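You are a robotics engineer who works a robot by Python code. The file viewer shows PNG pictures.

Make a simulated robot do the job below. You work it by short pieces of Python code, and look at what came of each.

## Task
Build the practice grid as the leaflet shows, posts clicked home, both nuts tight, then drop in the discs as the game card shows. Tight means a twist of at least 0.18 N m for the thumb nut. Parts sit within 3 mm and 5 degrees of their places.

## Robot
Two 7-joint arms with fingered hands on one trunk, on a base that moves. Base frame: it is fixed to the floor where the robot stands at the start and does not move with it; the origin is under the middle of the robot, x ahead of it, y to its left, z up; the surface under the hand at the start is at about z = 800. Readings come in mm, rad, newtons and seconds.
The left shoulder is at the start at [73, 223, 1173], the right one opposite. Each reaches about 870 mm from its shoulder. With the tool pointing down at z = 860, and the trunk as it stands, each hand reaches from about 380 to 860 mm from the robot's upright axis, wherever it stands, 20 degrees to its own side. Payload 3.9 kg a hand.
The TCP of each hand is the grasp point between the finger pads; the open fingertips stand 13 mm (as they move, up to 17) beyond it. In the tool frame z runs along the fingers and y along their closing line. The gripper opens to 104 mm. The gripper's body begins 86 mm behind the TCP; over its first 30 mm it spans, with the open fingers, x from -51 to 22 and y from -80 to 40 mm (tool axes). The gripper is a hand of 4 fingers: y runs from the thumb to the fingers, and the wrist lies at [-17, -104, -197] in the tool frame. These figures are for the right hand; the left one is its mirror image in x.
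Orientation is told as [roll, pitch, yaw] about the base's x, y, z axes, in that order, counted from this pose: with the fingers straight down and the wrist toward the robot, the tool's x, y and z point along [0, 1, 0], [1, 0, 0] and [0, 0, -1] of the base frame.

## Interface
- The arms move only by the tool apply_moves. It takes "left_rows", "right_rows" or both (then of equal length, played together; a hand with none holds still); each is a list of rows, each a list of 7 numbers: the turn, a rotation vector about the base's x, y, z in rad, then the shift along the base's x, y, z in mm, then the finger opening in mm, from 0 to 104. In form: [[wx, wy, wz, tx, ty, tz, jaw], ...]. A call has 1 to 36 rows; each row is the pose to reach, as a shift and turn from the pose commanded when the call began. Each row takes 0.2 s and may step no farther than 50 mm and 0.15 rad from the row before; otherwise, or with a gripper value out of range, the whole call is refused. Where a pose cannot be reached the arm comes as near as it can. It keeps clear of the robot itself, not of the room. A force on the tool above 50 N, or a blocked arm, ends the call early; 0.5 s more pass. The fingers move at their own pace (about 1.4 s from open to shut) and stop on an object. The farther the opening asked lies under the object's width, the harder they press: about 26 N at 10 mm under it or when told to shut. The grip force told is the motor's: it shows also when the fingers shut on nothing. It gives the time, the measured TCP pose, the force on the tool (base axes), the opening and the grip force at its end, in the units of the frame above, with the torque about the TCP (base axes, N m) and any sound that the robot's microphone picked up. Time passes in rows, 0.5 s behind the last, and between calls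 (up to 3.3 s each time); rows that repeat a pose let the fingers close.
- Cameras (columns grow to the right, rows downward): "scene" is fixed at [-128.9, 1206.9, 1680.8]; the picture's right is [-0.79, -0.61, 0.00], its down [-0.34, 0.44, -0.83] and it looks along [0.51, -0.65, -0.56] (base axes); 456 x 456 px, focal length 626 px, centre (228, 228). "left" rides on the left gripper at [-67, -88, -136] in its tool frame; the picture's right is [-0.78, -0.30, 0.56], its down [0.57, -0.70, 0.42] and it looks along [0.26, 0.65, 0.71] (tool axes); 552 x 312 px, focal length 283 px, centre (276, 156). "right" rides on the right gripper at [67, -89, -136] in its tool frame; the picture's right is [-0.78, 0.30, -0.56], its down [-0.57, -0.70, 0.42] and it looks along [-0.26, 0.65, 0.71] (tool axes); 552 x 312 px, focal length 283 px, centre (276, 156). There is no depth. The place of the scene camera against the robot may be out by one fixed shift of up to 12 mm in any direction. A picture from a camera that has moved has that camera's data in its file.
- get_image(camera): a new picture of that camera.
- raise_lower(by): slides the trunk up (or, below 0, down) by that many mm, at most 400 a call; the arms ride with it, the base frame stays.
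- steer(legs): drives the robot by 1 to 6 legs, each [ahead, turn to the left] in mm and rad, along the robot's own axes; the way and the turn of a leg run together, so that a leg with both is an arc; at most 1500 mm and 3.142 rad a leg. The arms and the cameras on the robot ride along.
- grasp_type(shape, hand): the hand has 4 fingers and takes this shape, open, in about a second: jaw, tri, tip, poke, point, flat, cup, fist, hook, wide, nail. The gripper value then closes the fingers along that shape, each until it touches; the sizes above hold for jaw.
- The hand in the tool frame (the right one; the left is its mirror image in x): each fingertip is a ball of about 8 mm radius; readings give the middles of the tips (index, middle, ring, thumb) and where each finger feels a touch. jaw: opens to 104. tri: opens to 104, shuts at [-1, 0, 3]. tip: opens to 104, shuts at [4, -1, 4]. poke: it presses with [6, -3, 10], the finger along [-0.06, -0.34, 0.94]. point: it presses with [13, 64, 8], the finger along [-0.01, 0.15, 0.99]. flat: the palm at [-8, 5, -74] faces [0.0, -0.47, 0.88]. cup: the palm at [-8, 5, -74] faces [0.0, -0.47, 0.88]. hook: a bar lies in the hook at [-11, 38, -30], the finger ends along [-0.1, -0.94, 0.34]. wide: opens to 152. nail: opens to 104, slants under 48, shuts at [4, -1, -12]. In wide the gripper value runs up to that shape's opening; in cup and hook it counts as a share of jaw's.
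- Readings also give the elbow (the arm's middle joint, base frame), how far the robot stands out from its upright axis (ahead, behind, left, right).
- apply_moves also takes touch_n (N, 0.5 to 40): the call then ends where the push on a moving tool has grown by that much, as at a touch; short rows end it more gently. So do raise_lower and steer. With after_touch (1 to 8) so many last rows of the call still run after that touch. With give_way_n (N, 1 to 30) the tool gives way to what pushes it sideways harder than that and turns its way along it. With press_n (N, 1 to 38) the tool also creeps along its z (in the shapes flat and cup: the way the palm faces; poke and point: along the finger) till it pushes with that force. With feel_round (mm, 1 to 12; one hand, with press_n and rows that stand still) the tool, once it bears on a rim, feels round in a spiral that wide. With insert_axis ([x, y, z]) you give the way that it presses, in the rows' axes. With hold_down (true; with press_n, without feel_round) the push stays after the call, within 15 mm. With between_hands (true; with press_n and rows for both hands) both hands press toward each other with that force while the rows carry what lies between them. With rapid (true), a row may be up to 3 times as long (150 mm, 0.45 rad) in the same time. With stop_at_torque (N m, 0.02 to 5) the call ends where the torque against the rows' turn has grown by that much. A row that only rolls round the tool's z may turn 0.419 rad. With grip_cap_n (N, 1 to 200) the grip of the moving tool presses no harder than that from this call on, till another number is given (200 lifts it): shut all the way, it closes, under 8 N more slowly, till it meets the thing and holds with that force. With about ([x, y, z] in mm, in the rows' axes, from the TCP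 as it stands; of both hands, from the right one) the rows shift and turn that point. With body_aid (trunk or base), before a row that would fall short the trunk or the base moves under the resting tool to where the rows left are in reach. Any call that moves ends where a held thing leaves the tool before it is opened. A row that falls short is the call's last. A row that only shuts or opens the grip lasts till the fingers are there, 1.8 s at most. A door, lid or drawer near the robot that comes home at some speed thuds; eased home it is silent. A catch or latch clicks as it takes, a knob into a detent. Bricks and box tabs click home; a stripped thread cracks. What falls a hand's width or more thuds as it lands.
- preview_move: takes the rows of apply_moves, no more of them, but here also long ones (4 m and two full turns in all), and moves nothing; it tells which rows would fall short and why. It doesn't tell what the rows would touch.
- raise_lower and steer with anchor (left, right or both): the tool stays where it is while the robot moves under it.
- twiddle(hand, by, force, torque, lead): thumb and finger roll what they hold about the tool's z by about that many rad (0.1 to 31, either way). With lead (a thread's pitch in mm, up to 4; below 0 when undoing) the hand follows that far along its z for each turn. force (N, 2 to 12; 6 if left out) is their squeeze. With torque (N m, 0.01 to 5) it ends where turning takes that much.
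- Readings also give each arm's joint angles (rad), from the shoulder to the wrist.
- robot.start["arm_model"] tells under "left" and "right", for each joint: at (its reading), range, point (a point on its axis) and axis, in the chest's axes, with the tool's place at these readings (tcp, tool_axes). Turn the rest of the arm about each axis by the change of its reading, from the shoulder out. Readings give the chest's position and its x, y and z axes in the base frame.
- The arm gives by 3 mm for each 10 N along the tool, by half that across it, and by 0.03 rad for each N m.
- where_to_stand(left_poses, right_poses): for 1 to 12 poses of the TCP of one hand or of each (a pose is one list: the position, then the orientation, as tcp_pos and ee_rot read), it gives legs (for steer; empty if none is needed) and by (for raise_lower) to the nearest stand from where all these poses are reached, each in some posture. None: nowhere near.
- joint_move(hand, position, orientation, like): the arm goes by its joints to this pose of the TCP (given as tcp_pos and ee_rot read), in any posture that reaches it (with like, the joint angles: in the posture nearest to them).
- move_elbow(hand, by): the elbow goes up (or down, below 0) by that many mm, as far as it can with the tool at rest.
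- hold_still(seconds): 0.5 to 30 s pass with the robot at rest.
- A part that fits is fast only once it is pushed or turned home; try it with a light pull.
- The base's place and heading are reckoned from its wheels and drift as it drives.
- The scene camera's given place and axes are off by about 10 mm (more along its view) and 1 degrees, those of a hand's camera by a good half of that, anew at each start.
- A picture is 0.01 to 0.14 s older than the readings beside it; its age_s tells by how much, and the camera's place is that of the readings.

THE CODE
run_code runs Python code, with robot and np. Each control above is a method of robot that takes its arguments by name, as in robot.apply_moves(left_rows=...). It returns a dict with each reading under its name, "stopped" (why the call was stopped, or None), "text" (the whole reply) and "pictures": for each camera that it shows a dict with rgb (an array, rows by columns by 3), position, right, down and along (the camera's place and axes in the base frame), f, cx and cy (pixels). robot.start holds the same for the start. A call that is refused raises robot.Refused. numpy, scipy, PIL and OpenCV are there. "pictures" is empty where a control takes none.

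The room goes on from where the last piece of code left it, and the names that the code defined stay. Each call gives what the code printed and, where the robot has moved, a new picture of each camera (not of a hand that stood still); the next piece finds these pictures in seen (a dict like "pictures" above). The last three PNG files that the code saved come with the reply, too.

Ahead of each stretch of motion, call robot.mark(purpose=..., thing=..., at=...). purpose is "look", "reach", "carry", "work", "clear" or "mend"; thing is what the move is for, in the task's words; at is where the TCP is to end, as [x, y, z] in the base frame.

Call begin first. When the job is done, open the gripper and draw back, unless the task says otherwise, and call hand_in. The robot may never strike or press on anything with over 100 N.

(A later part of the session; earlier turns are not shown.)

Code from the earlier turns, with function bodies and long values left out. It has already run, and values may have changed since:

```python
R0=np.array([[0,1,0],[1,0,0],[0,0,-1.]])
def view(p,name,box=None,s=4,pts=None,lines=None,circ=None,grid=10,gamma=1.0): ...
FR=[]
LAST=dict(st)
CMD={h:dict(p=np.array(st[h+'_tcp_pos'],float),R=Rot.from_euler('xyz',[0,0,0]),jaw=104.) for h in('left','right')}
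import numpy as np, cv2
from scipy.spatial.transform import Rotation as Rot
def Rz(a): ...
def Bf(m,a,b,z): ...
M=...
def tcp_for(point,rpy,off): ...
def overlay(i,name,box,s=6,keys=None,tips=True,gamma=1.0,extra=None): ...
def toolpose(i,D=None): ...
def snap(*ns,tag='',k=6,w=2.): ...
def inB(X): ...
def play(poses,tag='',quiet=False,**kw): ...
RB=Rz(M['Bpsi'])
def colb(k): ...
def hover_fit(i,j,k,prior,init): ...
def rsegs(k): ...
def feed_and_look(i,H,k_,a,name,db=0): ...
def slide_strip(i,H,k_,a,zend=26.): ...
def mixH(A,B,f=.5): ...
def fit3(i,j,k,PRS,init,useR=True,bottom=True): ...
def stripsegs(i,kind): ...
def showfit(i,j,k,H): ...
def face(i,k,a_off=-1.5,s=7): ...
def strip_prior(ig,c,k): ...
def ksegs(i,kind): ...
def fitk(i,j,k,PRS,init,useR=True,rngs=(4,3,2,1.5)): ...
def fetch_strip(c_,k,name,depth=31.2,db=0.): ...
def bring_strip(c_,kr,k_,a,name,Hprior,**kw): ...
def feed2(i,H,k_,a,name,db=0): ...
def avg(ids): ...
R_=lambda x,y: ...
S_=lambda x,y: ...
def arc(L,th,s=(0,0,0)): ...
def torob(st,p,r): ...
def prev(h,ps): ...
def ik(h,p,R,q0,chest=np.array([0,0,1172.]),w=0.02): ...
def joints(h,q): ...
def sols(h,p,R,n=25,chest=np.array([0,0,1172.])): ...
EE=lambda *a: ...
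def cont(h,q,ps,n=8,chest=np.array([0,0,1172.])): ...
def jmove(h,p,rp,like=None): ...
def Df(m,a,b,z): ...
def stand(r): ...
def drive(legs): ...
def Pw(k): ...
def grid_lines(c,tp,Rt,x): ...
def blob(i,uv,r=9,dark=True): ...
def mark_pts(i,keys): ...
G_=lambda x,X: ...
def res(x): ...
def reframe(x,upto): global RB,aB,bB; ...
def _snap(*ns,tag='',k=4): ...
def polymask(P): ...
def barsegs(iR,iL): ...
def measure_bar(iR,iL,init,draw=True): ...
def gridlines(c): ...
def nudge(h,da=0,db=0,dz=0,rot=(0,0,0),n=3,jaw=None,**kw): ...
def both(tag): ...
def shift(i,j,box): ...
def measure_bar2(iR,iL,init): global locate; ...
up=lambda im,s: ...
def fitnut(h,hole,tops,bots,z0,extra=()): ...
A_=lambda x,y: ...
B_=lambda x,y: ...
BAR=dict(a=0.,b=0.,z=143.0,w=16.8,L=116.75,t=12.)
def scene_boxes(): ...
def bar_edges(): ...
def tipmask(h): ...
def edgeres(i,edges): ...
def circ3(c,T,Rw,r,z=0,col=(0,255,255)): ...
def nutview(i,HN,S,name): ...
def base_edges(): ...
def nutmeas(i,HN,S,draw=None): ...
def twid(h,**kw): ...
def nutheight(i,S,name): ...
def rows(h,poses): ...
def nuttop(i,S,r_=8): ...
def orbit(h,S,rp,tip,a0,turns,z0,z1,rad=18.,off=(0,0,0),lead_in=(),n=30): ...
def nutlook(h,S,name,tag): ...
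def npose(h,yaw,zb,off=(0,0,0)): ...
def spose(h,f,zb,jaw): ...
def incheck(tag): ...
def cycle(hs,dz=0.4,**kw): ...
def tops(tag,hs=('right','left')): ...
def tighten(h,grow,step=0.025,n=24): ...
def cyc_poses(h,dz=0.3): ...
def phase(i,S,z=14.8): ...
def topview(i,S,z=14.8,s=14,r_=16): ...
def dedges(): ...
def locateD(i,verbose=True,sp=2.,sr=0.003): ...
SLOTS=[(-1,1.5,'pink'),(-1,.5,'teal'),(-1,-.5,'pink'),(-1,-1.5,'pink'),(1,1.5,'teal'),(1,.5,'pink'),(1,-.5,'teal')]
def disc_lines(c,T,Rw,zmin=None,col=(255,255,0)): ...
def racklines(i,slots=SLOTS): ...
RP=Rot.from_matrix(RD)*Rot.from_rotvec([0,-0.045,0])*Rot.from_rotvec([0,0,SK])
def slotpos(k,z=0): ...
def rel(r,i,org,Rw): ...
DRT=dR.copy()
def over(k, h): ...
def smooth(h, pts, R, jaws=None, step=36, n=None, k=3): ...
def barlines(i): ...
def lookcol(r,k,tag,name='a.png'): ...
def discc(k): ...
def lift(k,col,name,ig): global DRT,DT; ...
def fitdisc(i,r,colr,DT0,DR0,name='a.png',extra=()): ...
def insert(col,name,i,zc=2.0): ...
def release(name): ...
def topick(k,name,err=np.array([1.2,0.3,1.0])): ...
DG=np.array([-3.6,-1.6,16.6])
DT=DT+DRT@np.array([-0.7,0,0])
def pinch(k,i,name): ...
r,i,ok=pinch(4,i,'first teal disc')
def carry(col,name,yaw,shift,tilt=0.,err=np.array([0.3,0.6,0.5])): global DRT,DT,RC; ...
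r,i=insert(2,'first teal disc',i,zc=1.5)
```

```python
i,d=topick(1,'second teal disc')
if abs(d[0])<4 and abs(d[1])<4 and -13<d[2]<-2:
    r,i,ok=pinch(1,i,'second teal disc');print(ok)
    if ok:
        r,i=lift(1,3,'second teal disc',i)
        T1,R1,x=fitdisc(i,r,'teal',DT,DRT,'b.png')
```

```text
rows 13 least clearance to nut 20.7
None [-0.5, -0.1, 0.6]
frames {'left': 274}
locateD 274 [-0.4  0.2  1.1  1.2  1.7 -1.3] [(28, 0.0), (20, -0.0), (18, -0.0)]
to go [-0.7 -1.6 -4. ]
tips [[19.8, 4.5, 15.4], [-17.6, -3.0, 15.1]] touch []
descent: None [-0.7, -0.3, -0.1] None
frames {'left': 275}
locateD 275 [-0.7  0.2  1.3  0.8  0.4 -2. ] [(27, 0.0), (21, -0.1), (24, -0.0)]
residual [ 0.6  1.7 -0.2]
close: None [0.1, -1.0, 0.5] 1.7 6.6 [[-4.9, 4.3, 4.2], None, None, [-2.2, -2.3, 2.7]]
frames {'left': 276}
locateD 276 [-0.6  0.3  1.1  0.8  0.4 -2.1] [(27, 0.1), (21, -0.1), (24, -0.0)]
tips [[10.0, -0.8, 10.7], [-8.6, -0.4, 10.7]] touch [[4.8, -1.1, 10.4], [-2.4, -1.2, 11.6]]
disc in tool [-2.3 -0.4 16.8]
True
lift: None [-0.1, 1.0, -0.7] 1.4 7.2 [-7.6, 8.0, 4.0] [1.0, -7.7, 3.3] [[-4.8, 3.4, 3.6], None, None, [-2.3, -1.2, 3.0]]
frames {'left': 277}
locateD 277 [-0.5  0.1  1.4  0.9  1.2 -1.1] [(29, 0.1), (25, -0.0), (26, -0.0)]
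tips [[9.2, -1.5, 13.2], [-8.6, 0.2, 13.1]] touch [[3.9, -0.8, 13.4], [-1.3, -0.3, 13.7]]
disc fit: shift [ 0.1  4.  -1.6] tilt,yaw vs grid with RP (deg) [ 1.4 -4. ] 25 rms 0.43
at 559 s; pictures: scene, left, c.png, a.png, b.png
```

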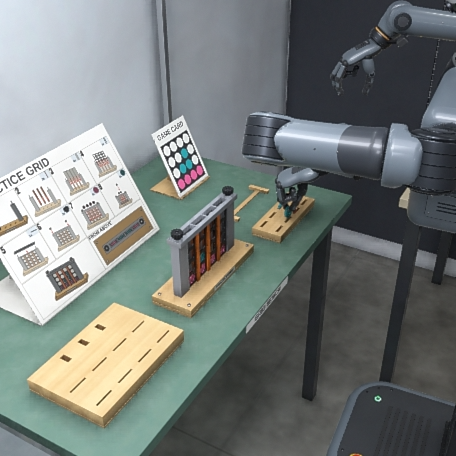

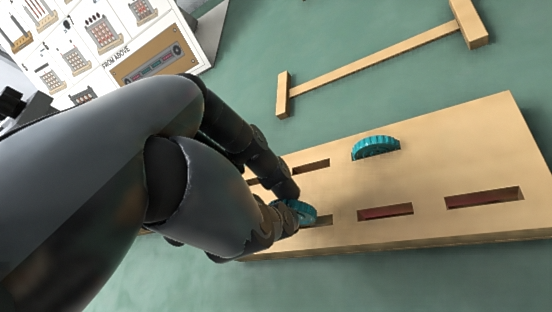

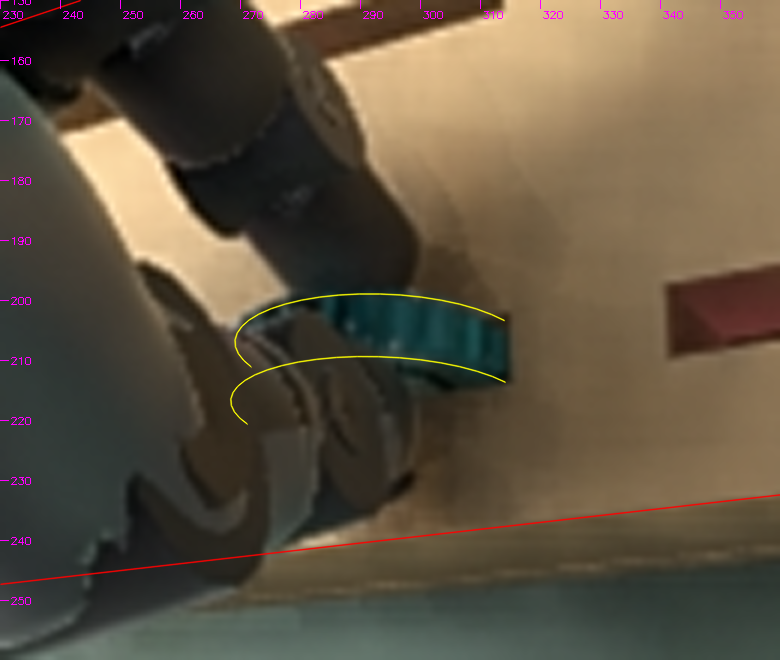

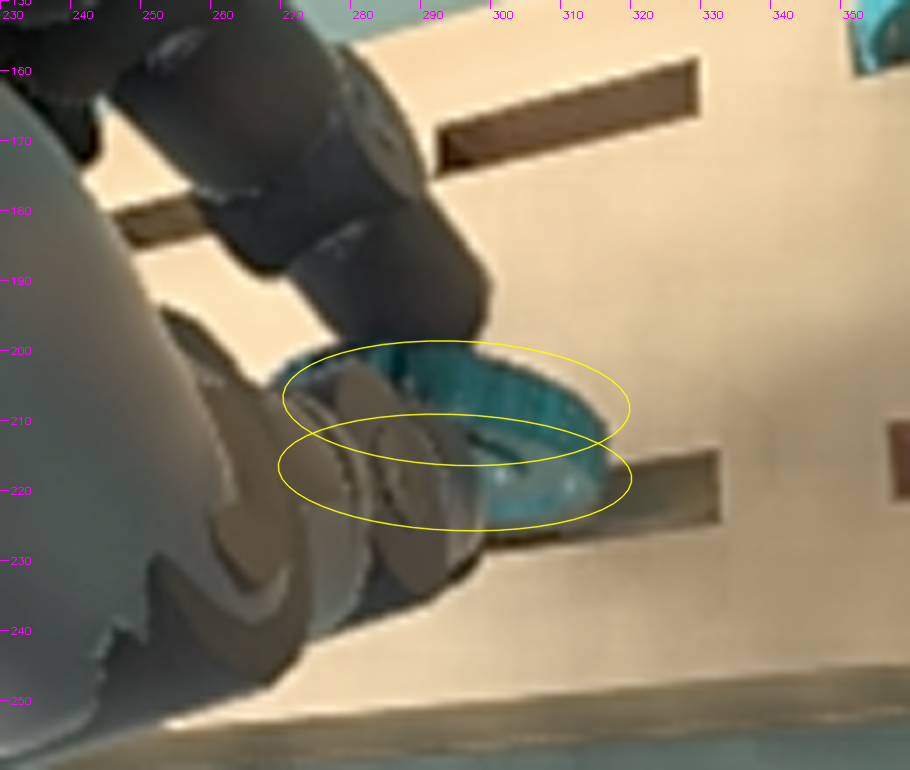

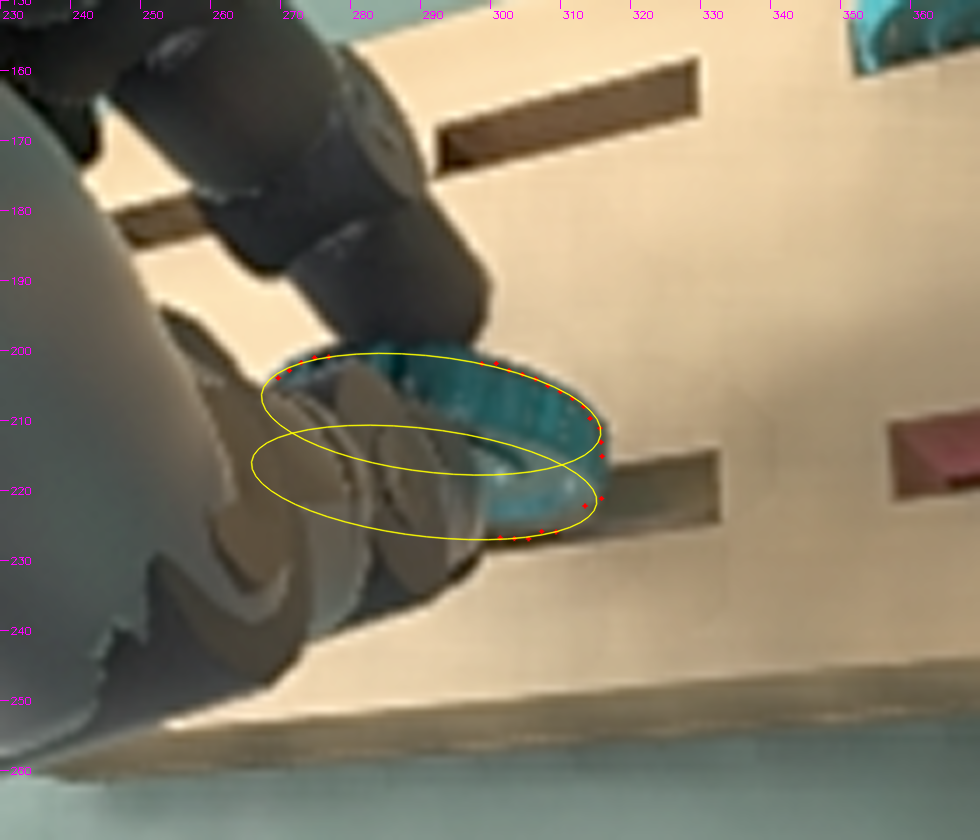

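```python
r,i=carry(3,'second teal disc',-0.10,(0.6,2.5,-0.5),tilt=-0.01)
```

```text
rows 13 least clearance to nut 21.7
every row is in reach
left fingertips at the last pose, as now bent (base frame): [[617.0, 306.0, 999.0], [596.0, 314.0, 1060.0], [583.0, 327.0, 1066.0], [599.0, 302.0, 1000.0]]
carry: None [0.2, 0.1, 0.5] 3.1 7.2 [[-5.3, 3.6, 2.7], None, None, [-2.7, -2.3, 3.2]]
frames {'left': 278}
locate 278 [-2.5  2.   0.9  0.4  1.  -1.1] true-cmd [-0.2  1.  -1.3] [(5, -0.0), (18, 0.2), (5, 0.1), (14, 0.2), (5, 1.2), (7, -0.6), (12, -0.0), (10, 0.0), (10, 0.2), (12, 0.1), (11, 0.0), (5, -0.3), (7, 0.2), (17, -0.2), (13, -0.0), (19, -0.0), (12, -0.0)]
disc centre rel. slot [-0.5  0.4 22.2]
at 562 s; pictures: scene, left, a.png
```

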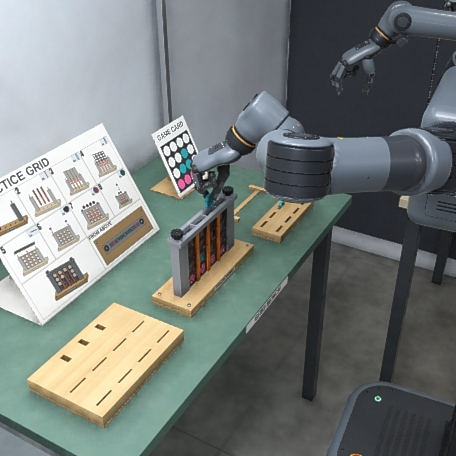

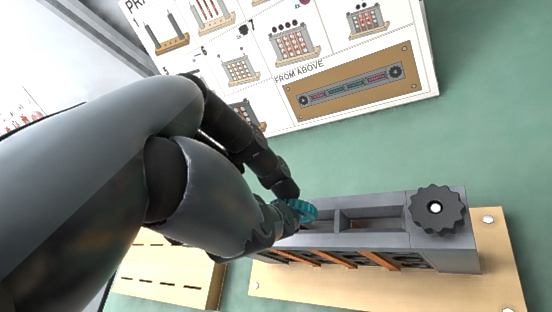

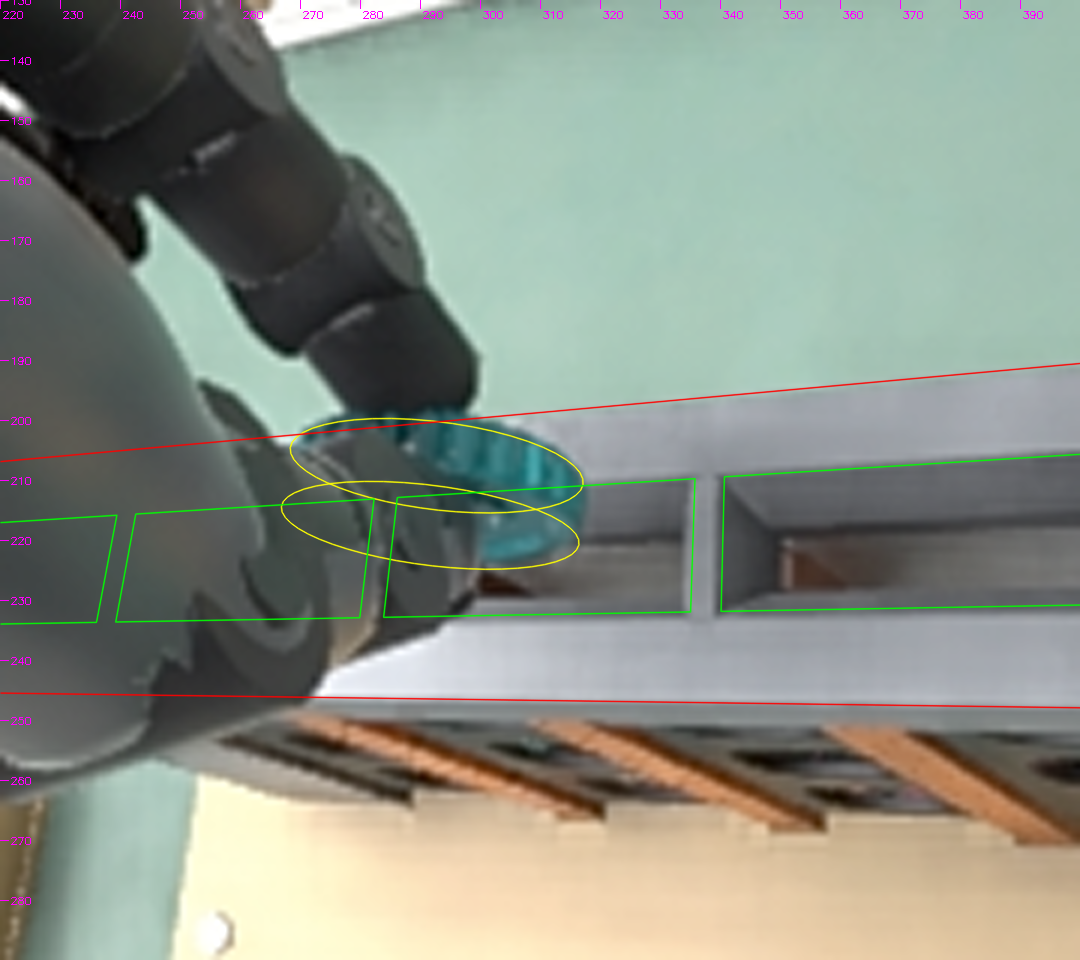

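```python
DT=DT+DRT@np.array([0.6,-0.3,0])
r,i=insert(3,'second teal disc',i,zc=1.0)
```

```text
insert: None [0.3, 0.4, -0.7] 3.1 7.1
frames {'left': 279}
locate 279 [-2.5  1.1  0.8 -0.   1.7 -0.7] true-cmd [-0.1  1.5 -1.8] [(5, 0.0), (13, 0.2), (4, 0.1), (15, 0.1), (5, 0.9), (10, -0.5), (13, 0.1), (13, -0.1), (12, 0.1), (14, 0.0), (14, -0.0), (2, 0.2), (4, 0.2), (10, -0.2), (16, 0.2), (21, 0.1), (20, -0.0)]
disc centre rel. slot [0.2 0.5 0.5]
release: None ['heard: thud']
frames {'left': 280}
frames {'scene': 281}
at 565 s; pictures: scene, left, a.png, b.png
```

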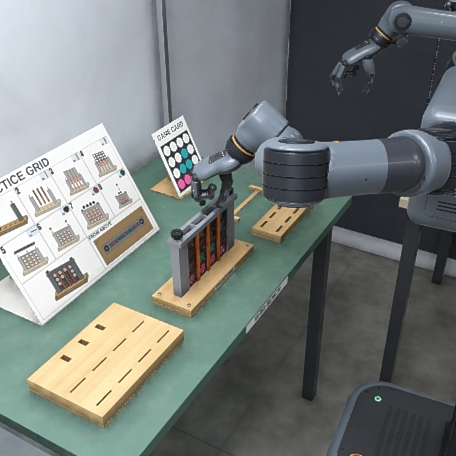

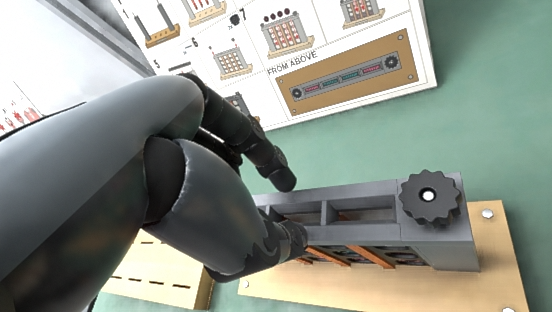

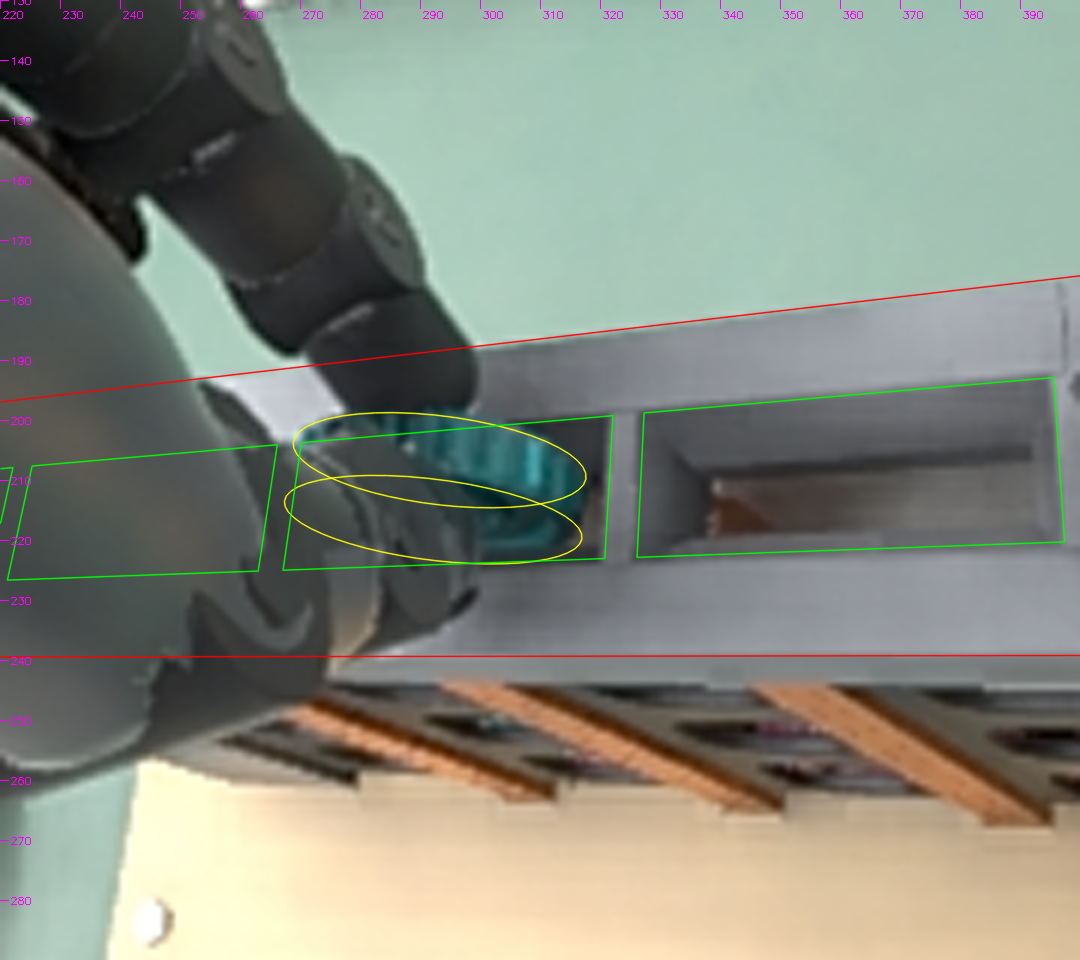

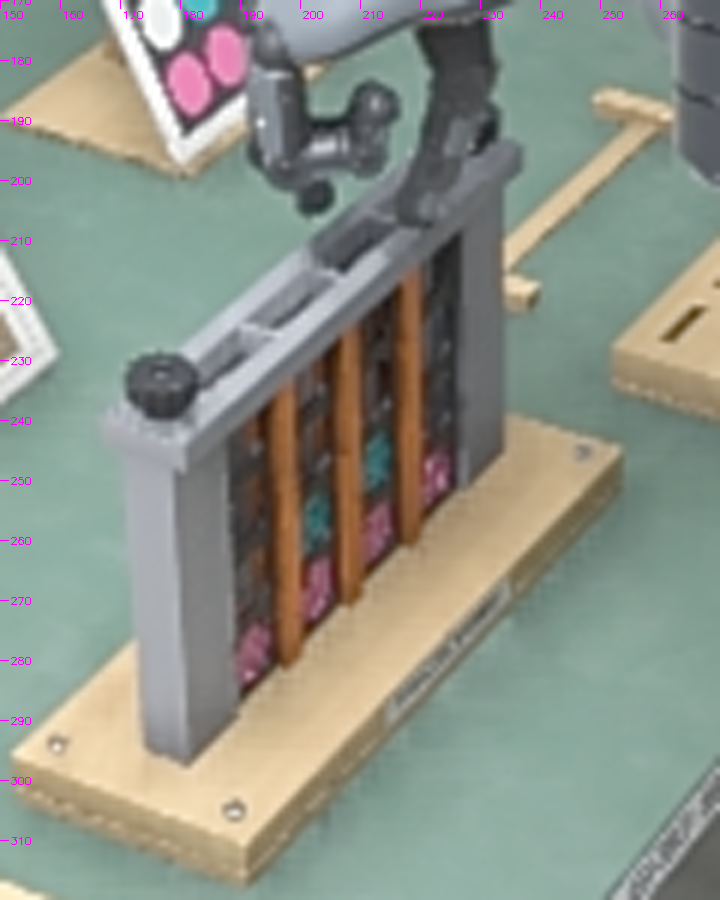

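```python
print(LAST['left_elbow'])
i,d=topick(6,'third teal disc');print(LAST['left_elbow'])
if abs(d[0])<4 and abs(d[1])<4 and -13<d[2]<-2:
    r,i,ok=pinch(6,i,'third teal disc');print(ok)
    if ok:
        r,i=lift(6,3,'third teal disc',i)
        T1,R1,x=fitdisc(i,r,'teal',DT,DRT,'b.png')
```

```text
[272.6, 512.5, 1248.6]
rows 13 least clearance to nut 22.3
None [-0.2, 0.6, -0.5]
frames {'left': 282}
locateD 282 [-0.3 -0.1  0.3  0.   0.7 -1.1] [(14, -0.0), (36, -0.0), (24, 0.0)]
to go [ 1.6 -0.7 -5.2]
tips [[18.1, 2.5, 16.1], [-20.1, -2.7, 15.1]] touch []
[456.3, 278.2, 1163.0]
descent: None [0.8, 0.3, 0.4] [None, None, None, [-3.8, -20.2, 12.5]]
frames {'left': 283}
locateD 283 [-0.7 -0.2  0.1  1.2  1.3 -2.1] [(13, -0.0), (35, -0.0), (25, 0.1)]
residual [-2.  -0.7  0.5]
close: None [0.4, 0.4, 0.7] 6.6 7.5 [[-5.3, 1.9, 3.0], None, None, [-3.4, -3.6, 3.8]]
frames {'left': 284}
locateD 284 [-0.5 -0.2  0.1  1.   2.  -1.2] [(13, -0.0), (35, -0.0), (25, 0.1)]
tips [[10.1, 0.4, 12.2], [-9.3, -0.0, 12.5]] touch [[4.0, -0.3, 12.3], [-1.8, -0.7, 11.2]]
disc in tool [-3.7 -2.5 17.5]
True
lift: None [-0.8, 0.5, -0.4] 4.6 7.1 [-6.7, 7.1, 4.4] [1.5, -10.3, 1.8] [[-4.6, 2.1, 3.5], None, None, [-2.0, -3.3, 3.2]]
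frames {'left': 285}
locateD 285 [-0.7 -0.4  0.5  1.1  1.  -2.8] [(15, -0.0), (35, -0.0), (21, 0.1)]
tips [[9.4, 1.0, 13.5], [-9.9, 1.8, 15.2]] touch [[3.9, 1.0, 14.2], [-2.0, 1.3, 14.2]]
disc fit: shift [ 0.1  3.5 -1. ] tilt,yaw vs grid with RP (deg) [-0.5 -5.8] 29 rms 0.4
at 572 s; pictures: scene, left, c.png, a.png, b.png
```

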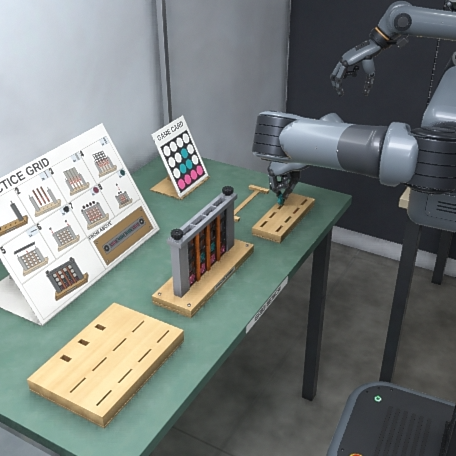

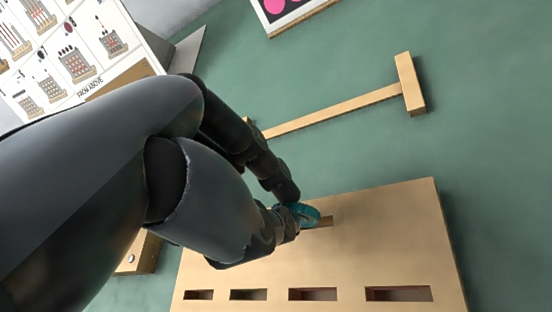

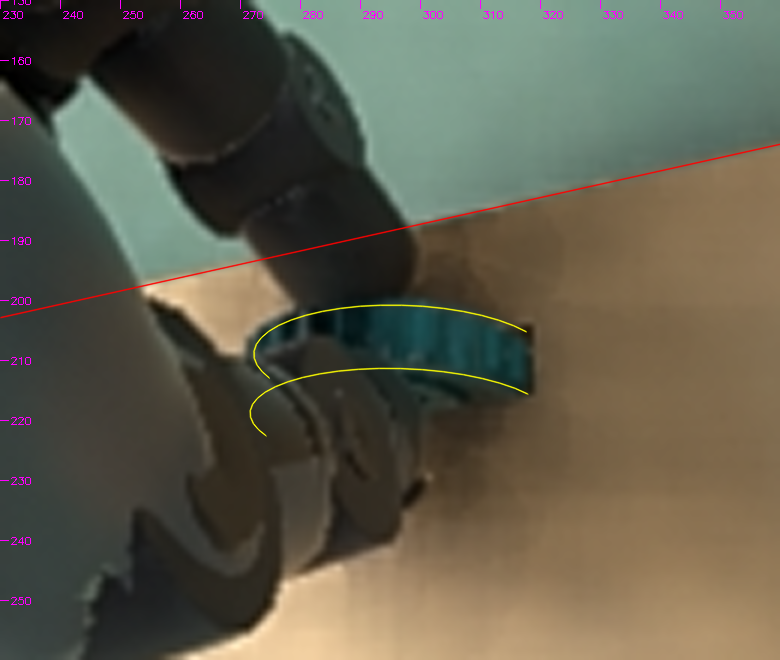

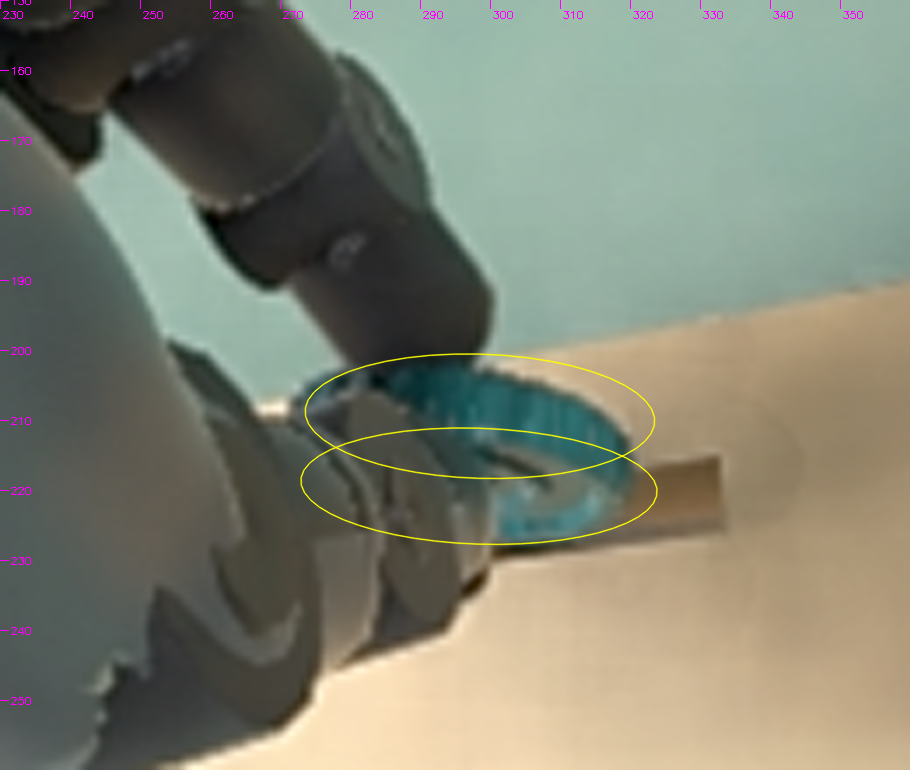

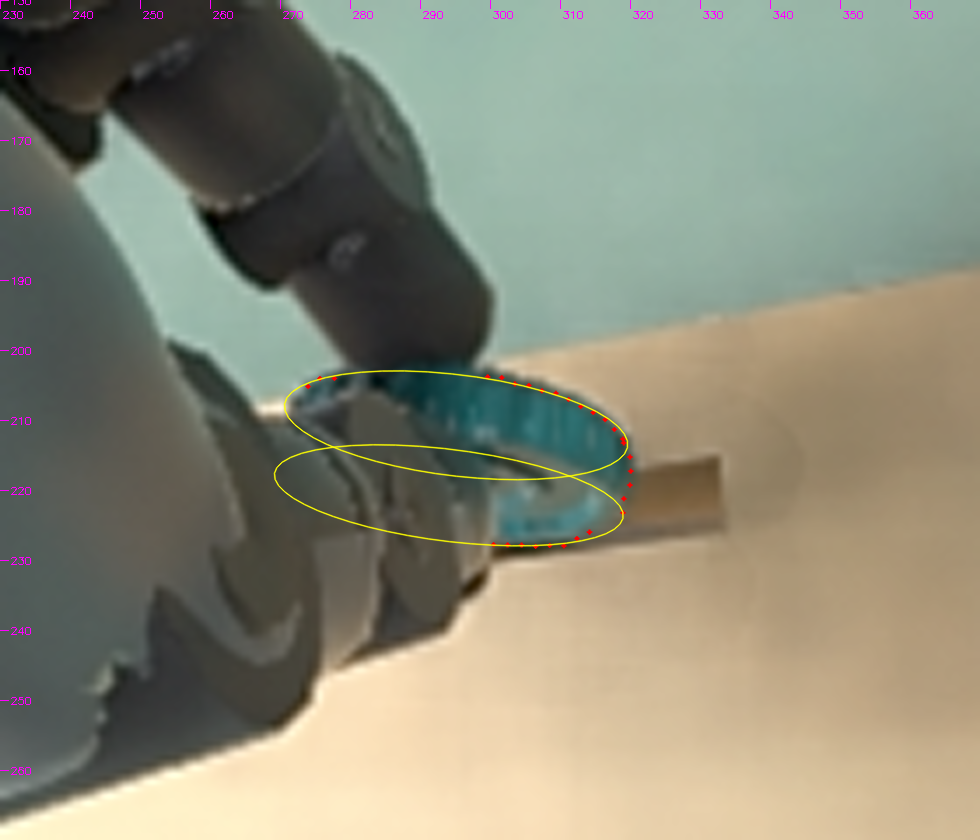

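```python
r,i=carry(3,'third teal disc',-0.11,(0.5,2.6,-0.4),tilt=-0.01,err=np.array([0,1.0,-1.0]))
```

```text
rows 14 least clearance to nut 20.9
every row is in reach
left fingertips at the last pose, as now bent (base frame): [[618.0, 307.0, 1001.0], [598.0, 315.0, 1062.0], [584.0, 329.0, 1068.0], [599.0, 303.0, 1003.0]]
carry: None [-0.2, 0.5, -0.5] 3.5 6.9 [[-5.1, 2.0, 3.3], None, None, [-2.4, -3.5, 3.7]]
frames {'left': 286}
locate 286 [-2.8 -1.3  0.7 -0.2  1.8 -1.2] true-cmd [ 0.5  2.  -2.5] [(4, 0.1), (17, 0.1), (5, 0.1), (16, 0.1), (5, 0.9), (6, -0.6), (12, 0.2), (9, 0.2), (8, 0.1), (11, -0.1), (11, 0.0), (7, 0.1), (8, 0.2), (16, -0.2), (14, 0.1), (20, -0.0), (13, 0.1)]
disc centre rel. slot [ 0.7  0.9 22.5]
at 575 s; pictures: scene, left, a.png
```

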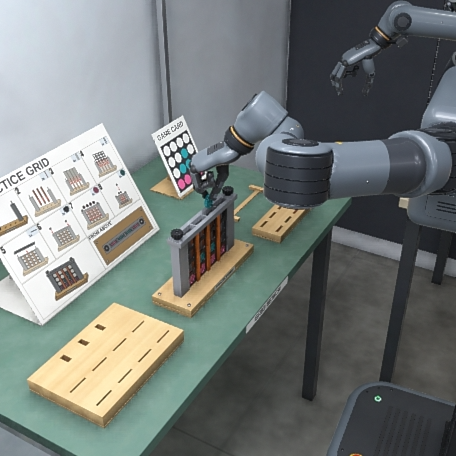

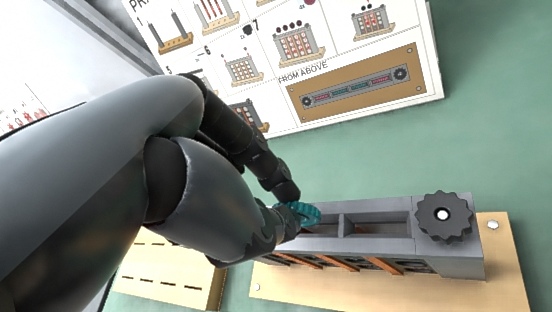

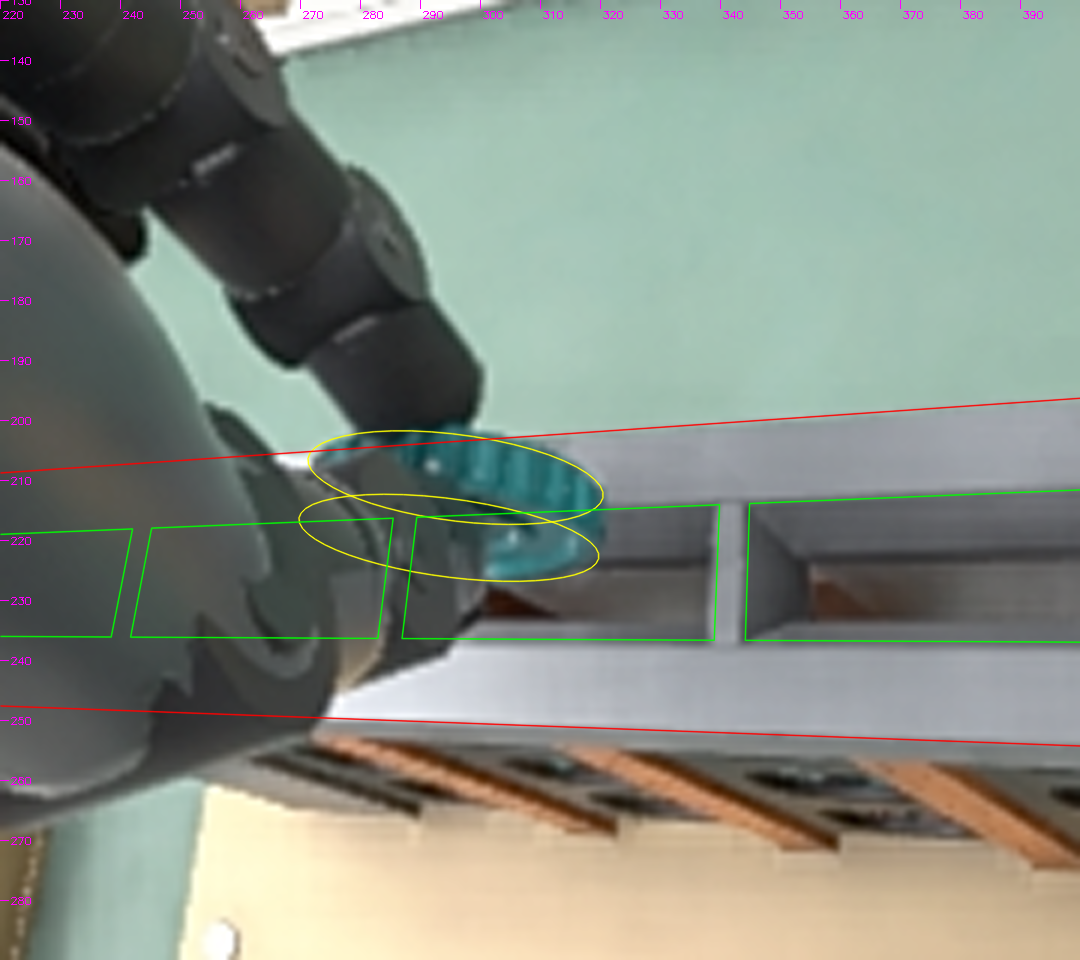

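```python
DT=DT+DRT@np.array([0.3,-0.4,0])
r,i=insert(3,'third teal disc',i,zc=1.0)
```

```text
insert: None [0.2, 0.4, -0.3] 3.5 6.8
frames {'left': 287}
locate 287 [-2.9 -2.   1.1  0.1  0.7 -0.6] true-cmd [ 0.3  0.8 -1.6] [(5, -0.0), (12, 0.1), (4, 0.1), (14, 0.1), (5, 0.7), (9, -0.4), (13, 0.0), (12, -0.0), (11, 0.1), (14, 0.1), (14, -0.0), (2, 0.0), (5, 0.2), (12, -0.3), (10, 0.1), (21, 0.0), (21, 0.0)]
disc centre rel. slot [-0.2 -1.1  1.9]
release: None []
frames {'left': 288}
frames {'scene': 289}
at 578 s; pictures: scene, left, a.png, b.png
```

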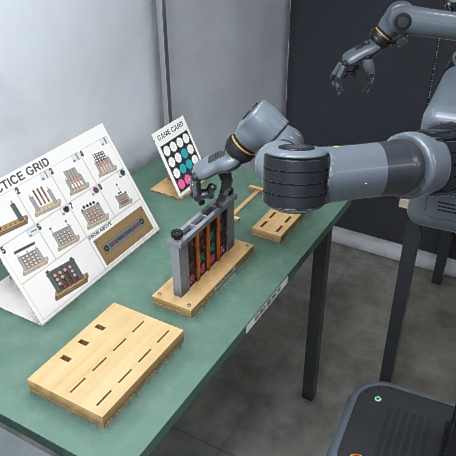

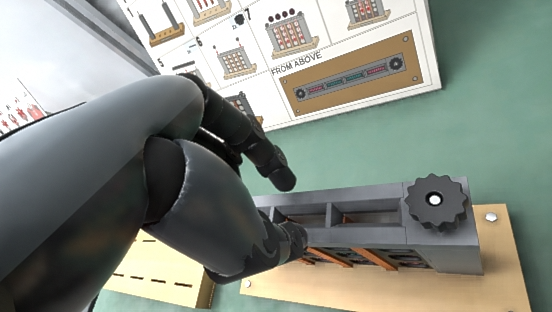

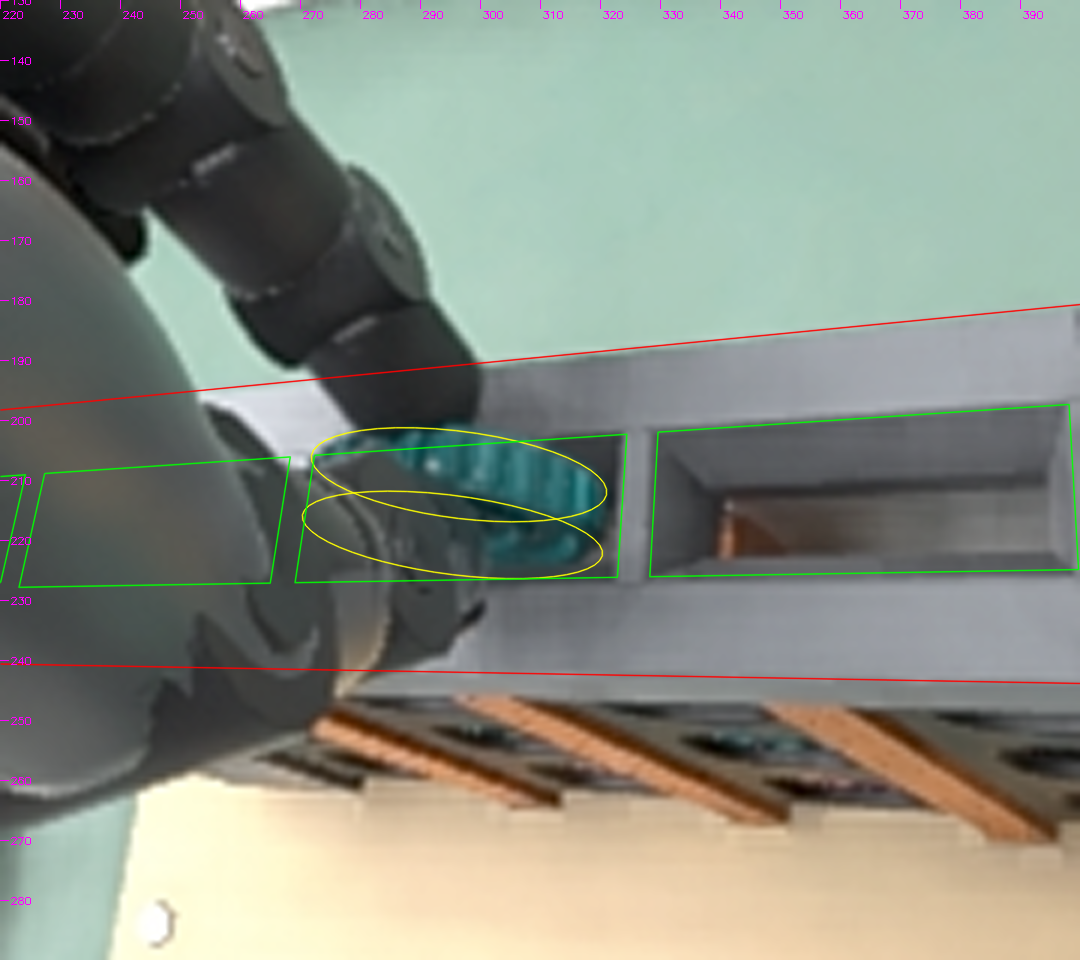

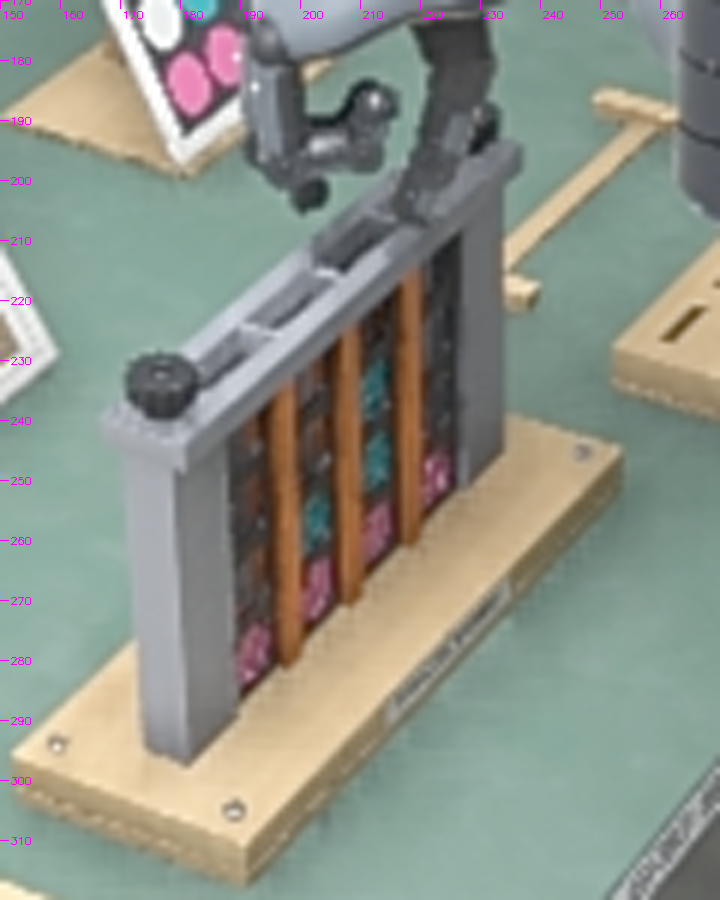

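```python
c=CMD['left'];pe=c['p']+RB@np.array([-120,0,85])
ps=smooth('left',[c['p']+[0,0,70],pe],c['R'],jaws=[55,104],step=30)
pv=robot.preview_move(left_rows=rows('left',ps));print(pv['text'][:300])
if 'every row is in reach' in pv['text']:
    robot.mark(purpose='clear',thing='practice grid',at=[float(x) for x in pe])
    r=play({'left':ps})
    i=snap('left',tag='final');view(FR[i]['p'],'a.png',(230,20,480,260),4,gamma=0.75)
    j=snap('scene');view(FR[j]['p'],'b.png',(140,170,330,320),6,gamma=0.7)
    print({k:v for k,v in r.items() if k.startswith('right_') and ('pos' in k or 'open' in k)})
```

```text
left hand would fall short: row 6, 7, 8, 9 (row 6: joint 4, 6 at its end (1 is at the shoulder); short by 19.0 mm and 0.0 rad; another posture of the arm reaches the last pose; with body_aid the robot looks for a place from which the rows are in reach)
left fingertips at the last pose, as now bent (
at 578 s; pictures: scene
```

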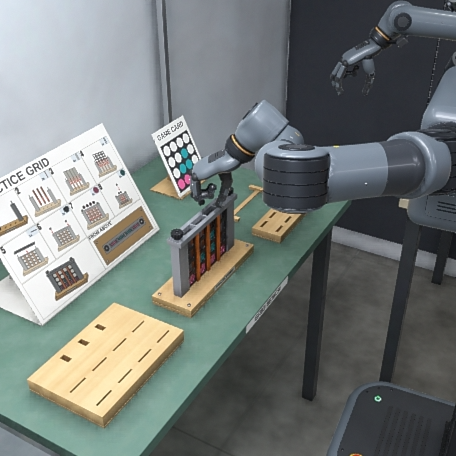

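```python
c=CMD['left']
def retreat(off,pitch):
    pe=c['p']+RB@np.array(off,float)
    ps=smooth('left',[c['p']+[0,0,65],pe],c['R'],jaws=[55,104],step=30);n=len(ps)
    return [(p,Rot.from_rotvec(RB@np.array([0,pitch*(q+1)/n,0]))*c['R'],j) for q,(p,_,j) in enumerate(ps)],pe
for off,pitch in [((-80,0,100),0),((-80,0,100),-0.3),((-60,0,110),-0.2),((-80,60,90),-0.1),((-60,40,100),0),((-100,100,80),0),((-40,0,120),-0.2),((-90,-80,90),-0.1)]:
    ps,pe=retreat(off,pitch);print(off,pitch,robot.preview_move(left_rows=rows('left',ps))['text'].split('\n')[0][:150])
```

```text
(-80, 0, 100) 0 left hand would fall short: row 7, 8 (row 7: joint 4, 6 at its end (1 is at the shoulder); short by 16.0 mm and 0.0 rad; another posture of the arm re
(-80, 0, 100) -0.3 left hand would fall short: row 6, 7, 8 (row 6: joint 4, 6 at its end (1 is at the shoulder); short by 23.0 mm and 0.035 rad; another posture of the a
(-60, 0, 110) -0.2 left hand would fall short: row 6, 7, 8 (row 6: joint 4, 6 at its end (1 is at the shoulder); short by 4.0 mm and 0.0 rad; another posture of the arm 
(-80, 60, 90) -0.1 left hand would fall short: row 7, 8, 9 (row 7: joint 4, 6 at its end (1 is at the shoulder); short by 14.0 mm and 0.0 rad; another posture of the arm
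(-60, 40, 100) 0 every row is in reach
(-100, 100, 80) 0 left hand would fall short: row 7, 8, 9, 10 (row 7: joint 4, 6 at its end (1 is at the shoulder); short by 4.0 mm and 0.0 rad; another posture of the 
(-40, 0, 120) -0.2 left hand would fall short: row 8 (row 8: joint 4, 6 at its end (1 is at the shoulder); short by 3.0 mm and 0.017 rad; another posture of the arm reac
(-90, -80, 90) -0.1 left hand would fall short: row 6, 7, 8, 9 (row 6: joint 4, 6 at its end (1 is at the shoulder); short by 7.0 mm and 0.0 rad; another posture of the a
at 578 s; pictures: scene
```

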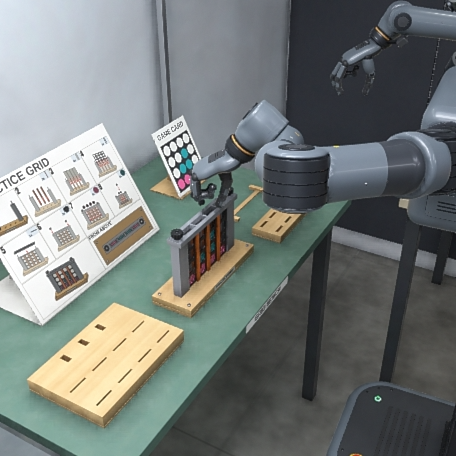

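```python
for off in [(-50,40,135),(-50,40,120),(-60,40,100)]:
    ps,pe=retreat(off,0)
    if 'every row is in reach' in robot.preview_move(left_rows=rows('left',ps))['text']: break
print(off)
robot.mark(purpose='clear',thing='practice grid',at=[float(x) for x in pe])
r=play({'left':ps})
i=snap('left',tag='final');view(FR[i]['p'],'a.png',(230,130,480,312),4,gamma=0.75)
j=snap('scene');view(FR[j]['p'],'b.png',(140,170,330,320),6,gamma=0.7)
print({k:v for k,v in r.items() if k.startswith('right_') and ('pos' in k or 'open' in k)})
sc=[k for k in (FR if isinstance(FR,dict) else range(len(FR))) if FR[k]['n']=='scene']
view(np.concatenate([FR[sc[0]]['p']['rgb'],FR[j]['p']['rgb']],1),'c.png',None,1.5,grid=0)
```

```text
(-50, 40, 135)
{'t': 580.4, 'stopped': None, 'left_tcp_pos': [551.5, 341.5, 1121.7], 'left_ee_rot': [-0.017, -0.031, 0.646], 'left_force': [0.1, -1.0, -1.4], 'left_torque': [0.0, 0.02, -0.03], 'left_opening': 91.1, 'left_gripper_force': 0.1, 'left_fingertips': [[-11.7, 54.4, 4.1], [10.1, -4.6, -46.1], [30.8, -6.7, -53.8], [0.6, -57.1, 2.3]], 'left_elbow': [187.7, 521.0, 1292.4]}
left joints allow a turn about the tool's z of: [4.363, -1.92] | stops so far: 2, the hardest at 53 N
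cmd [ 551.27  341.54 1124.2 ]
frames {'left': 290}
frames {'scene': 291}
{'right_tcp_pos': [598.5, -306.3, 1057.2], 'right_opening': 51.0}
at 587 s; pictures: scene, left, a.png, b.png, c.png
```

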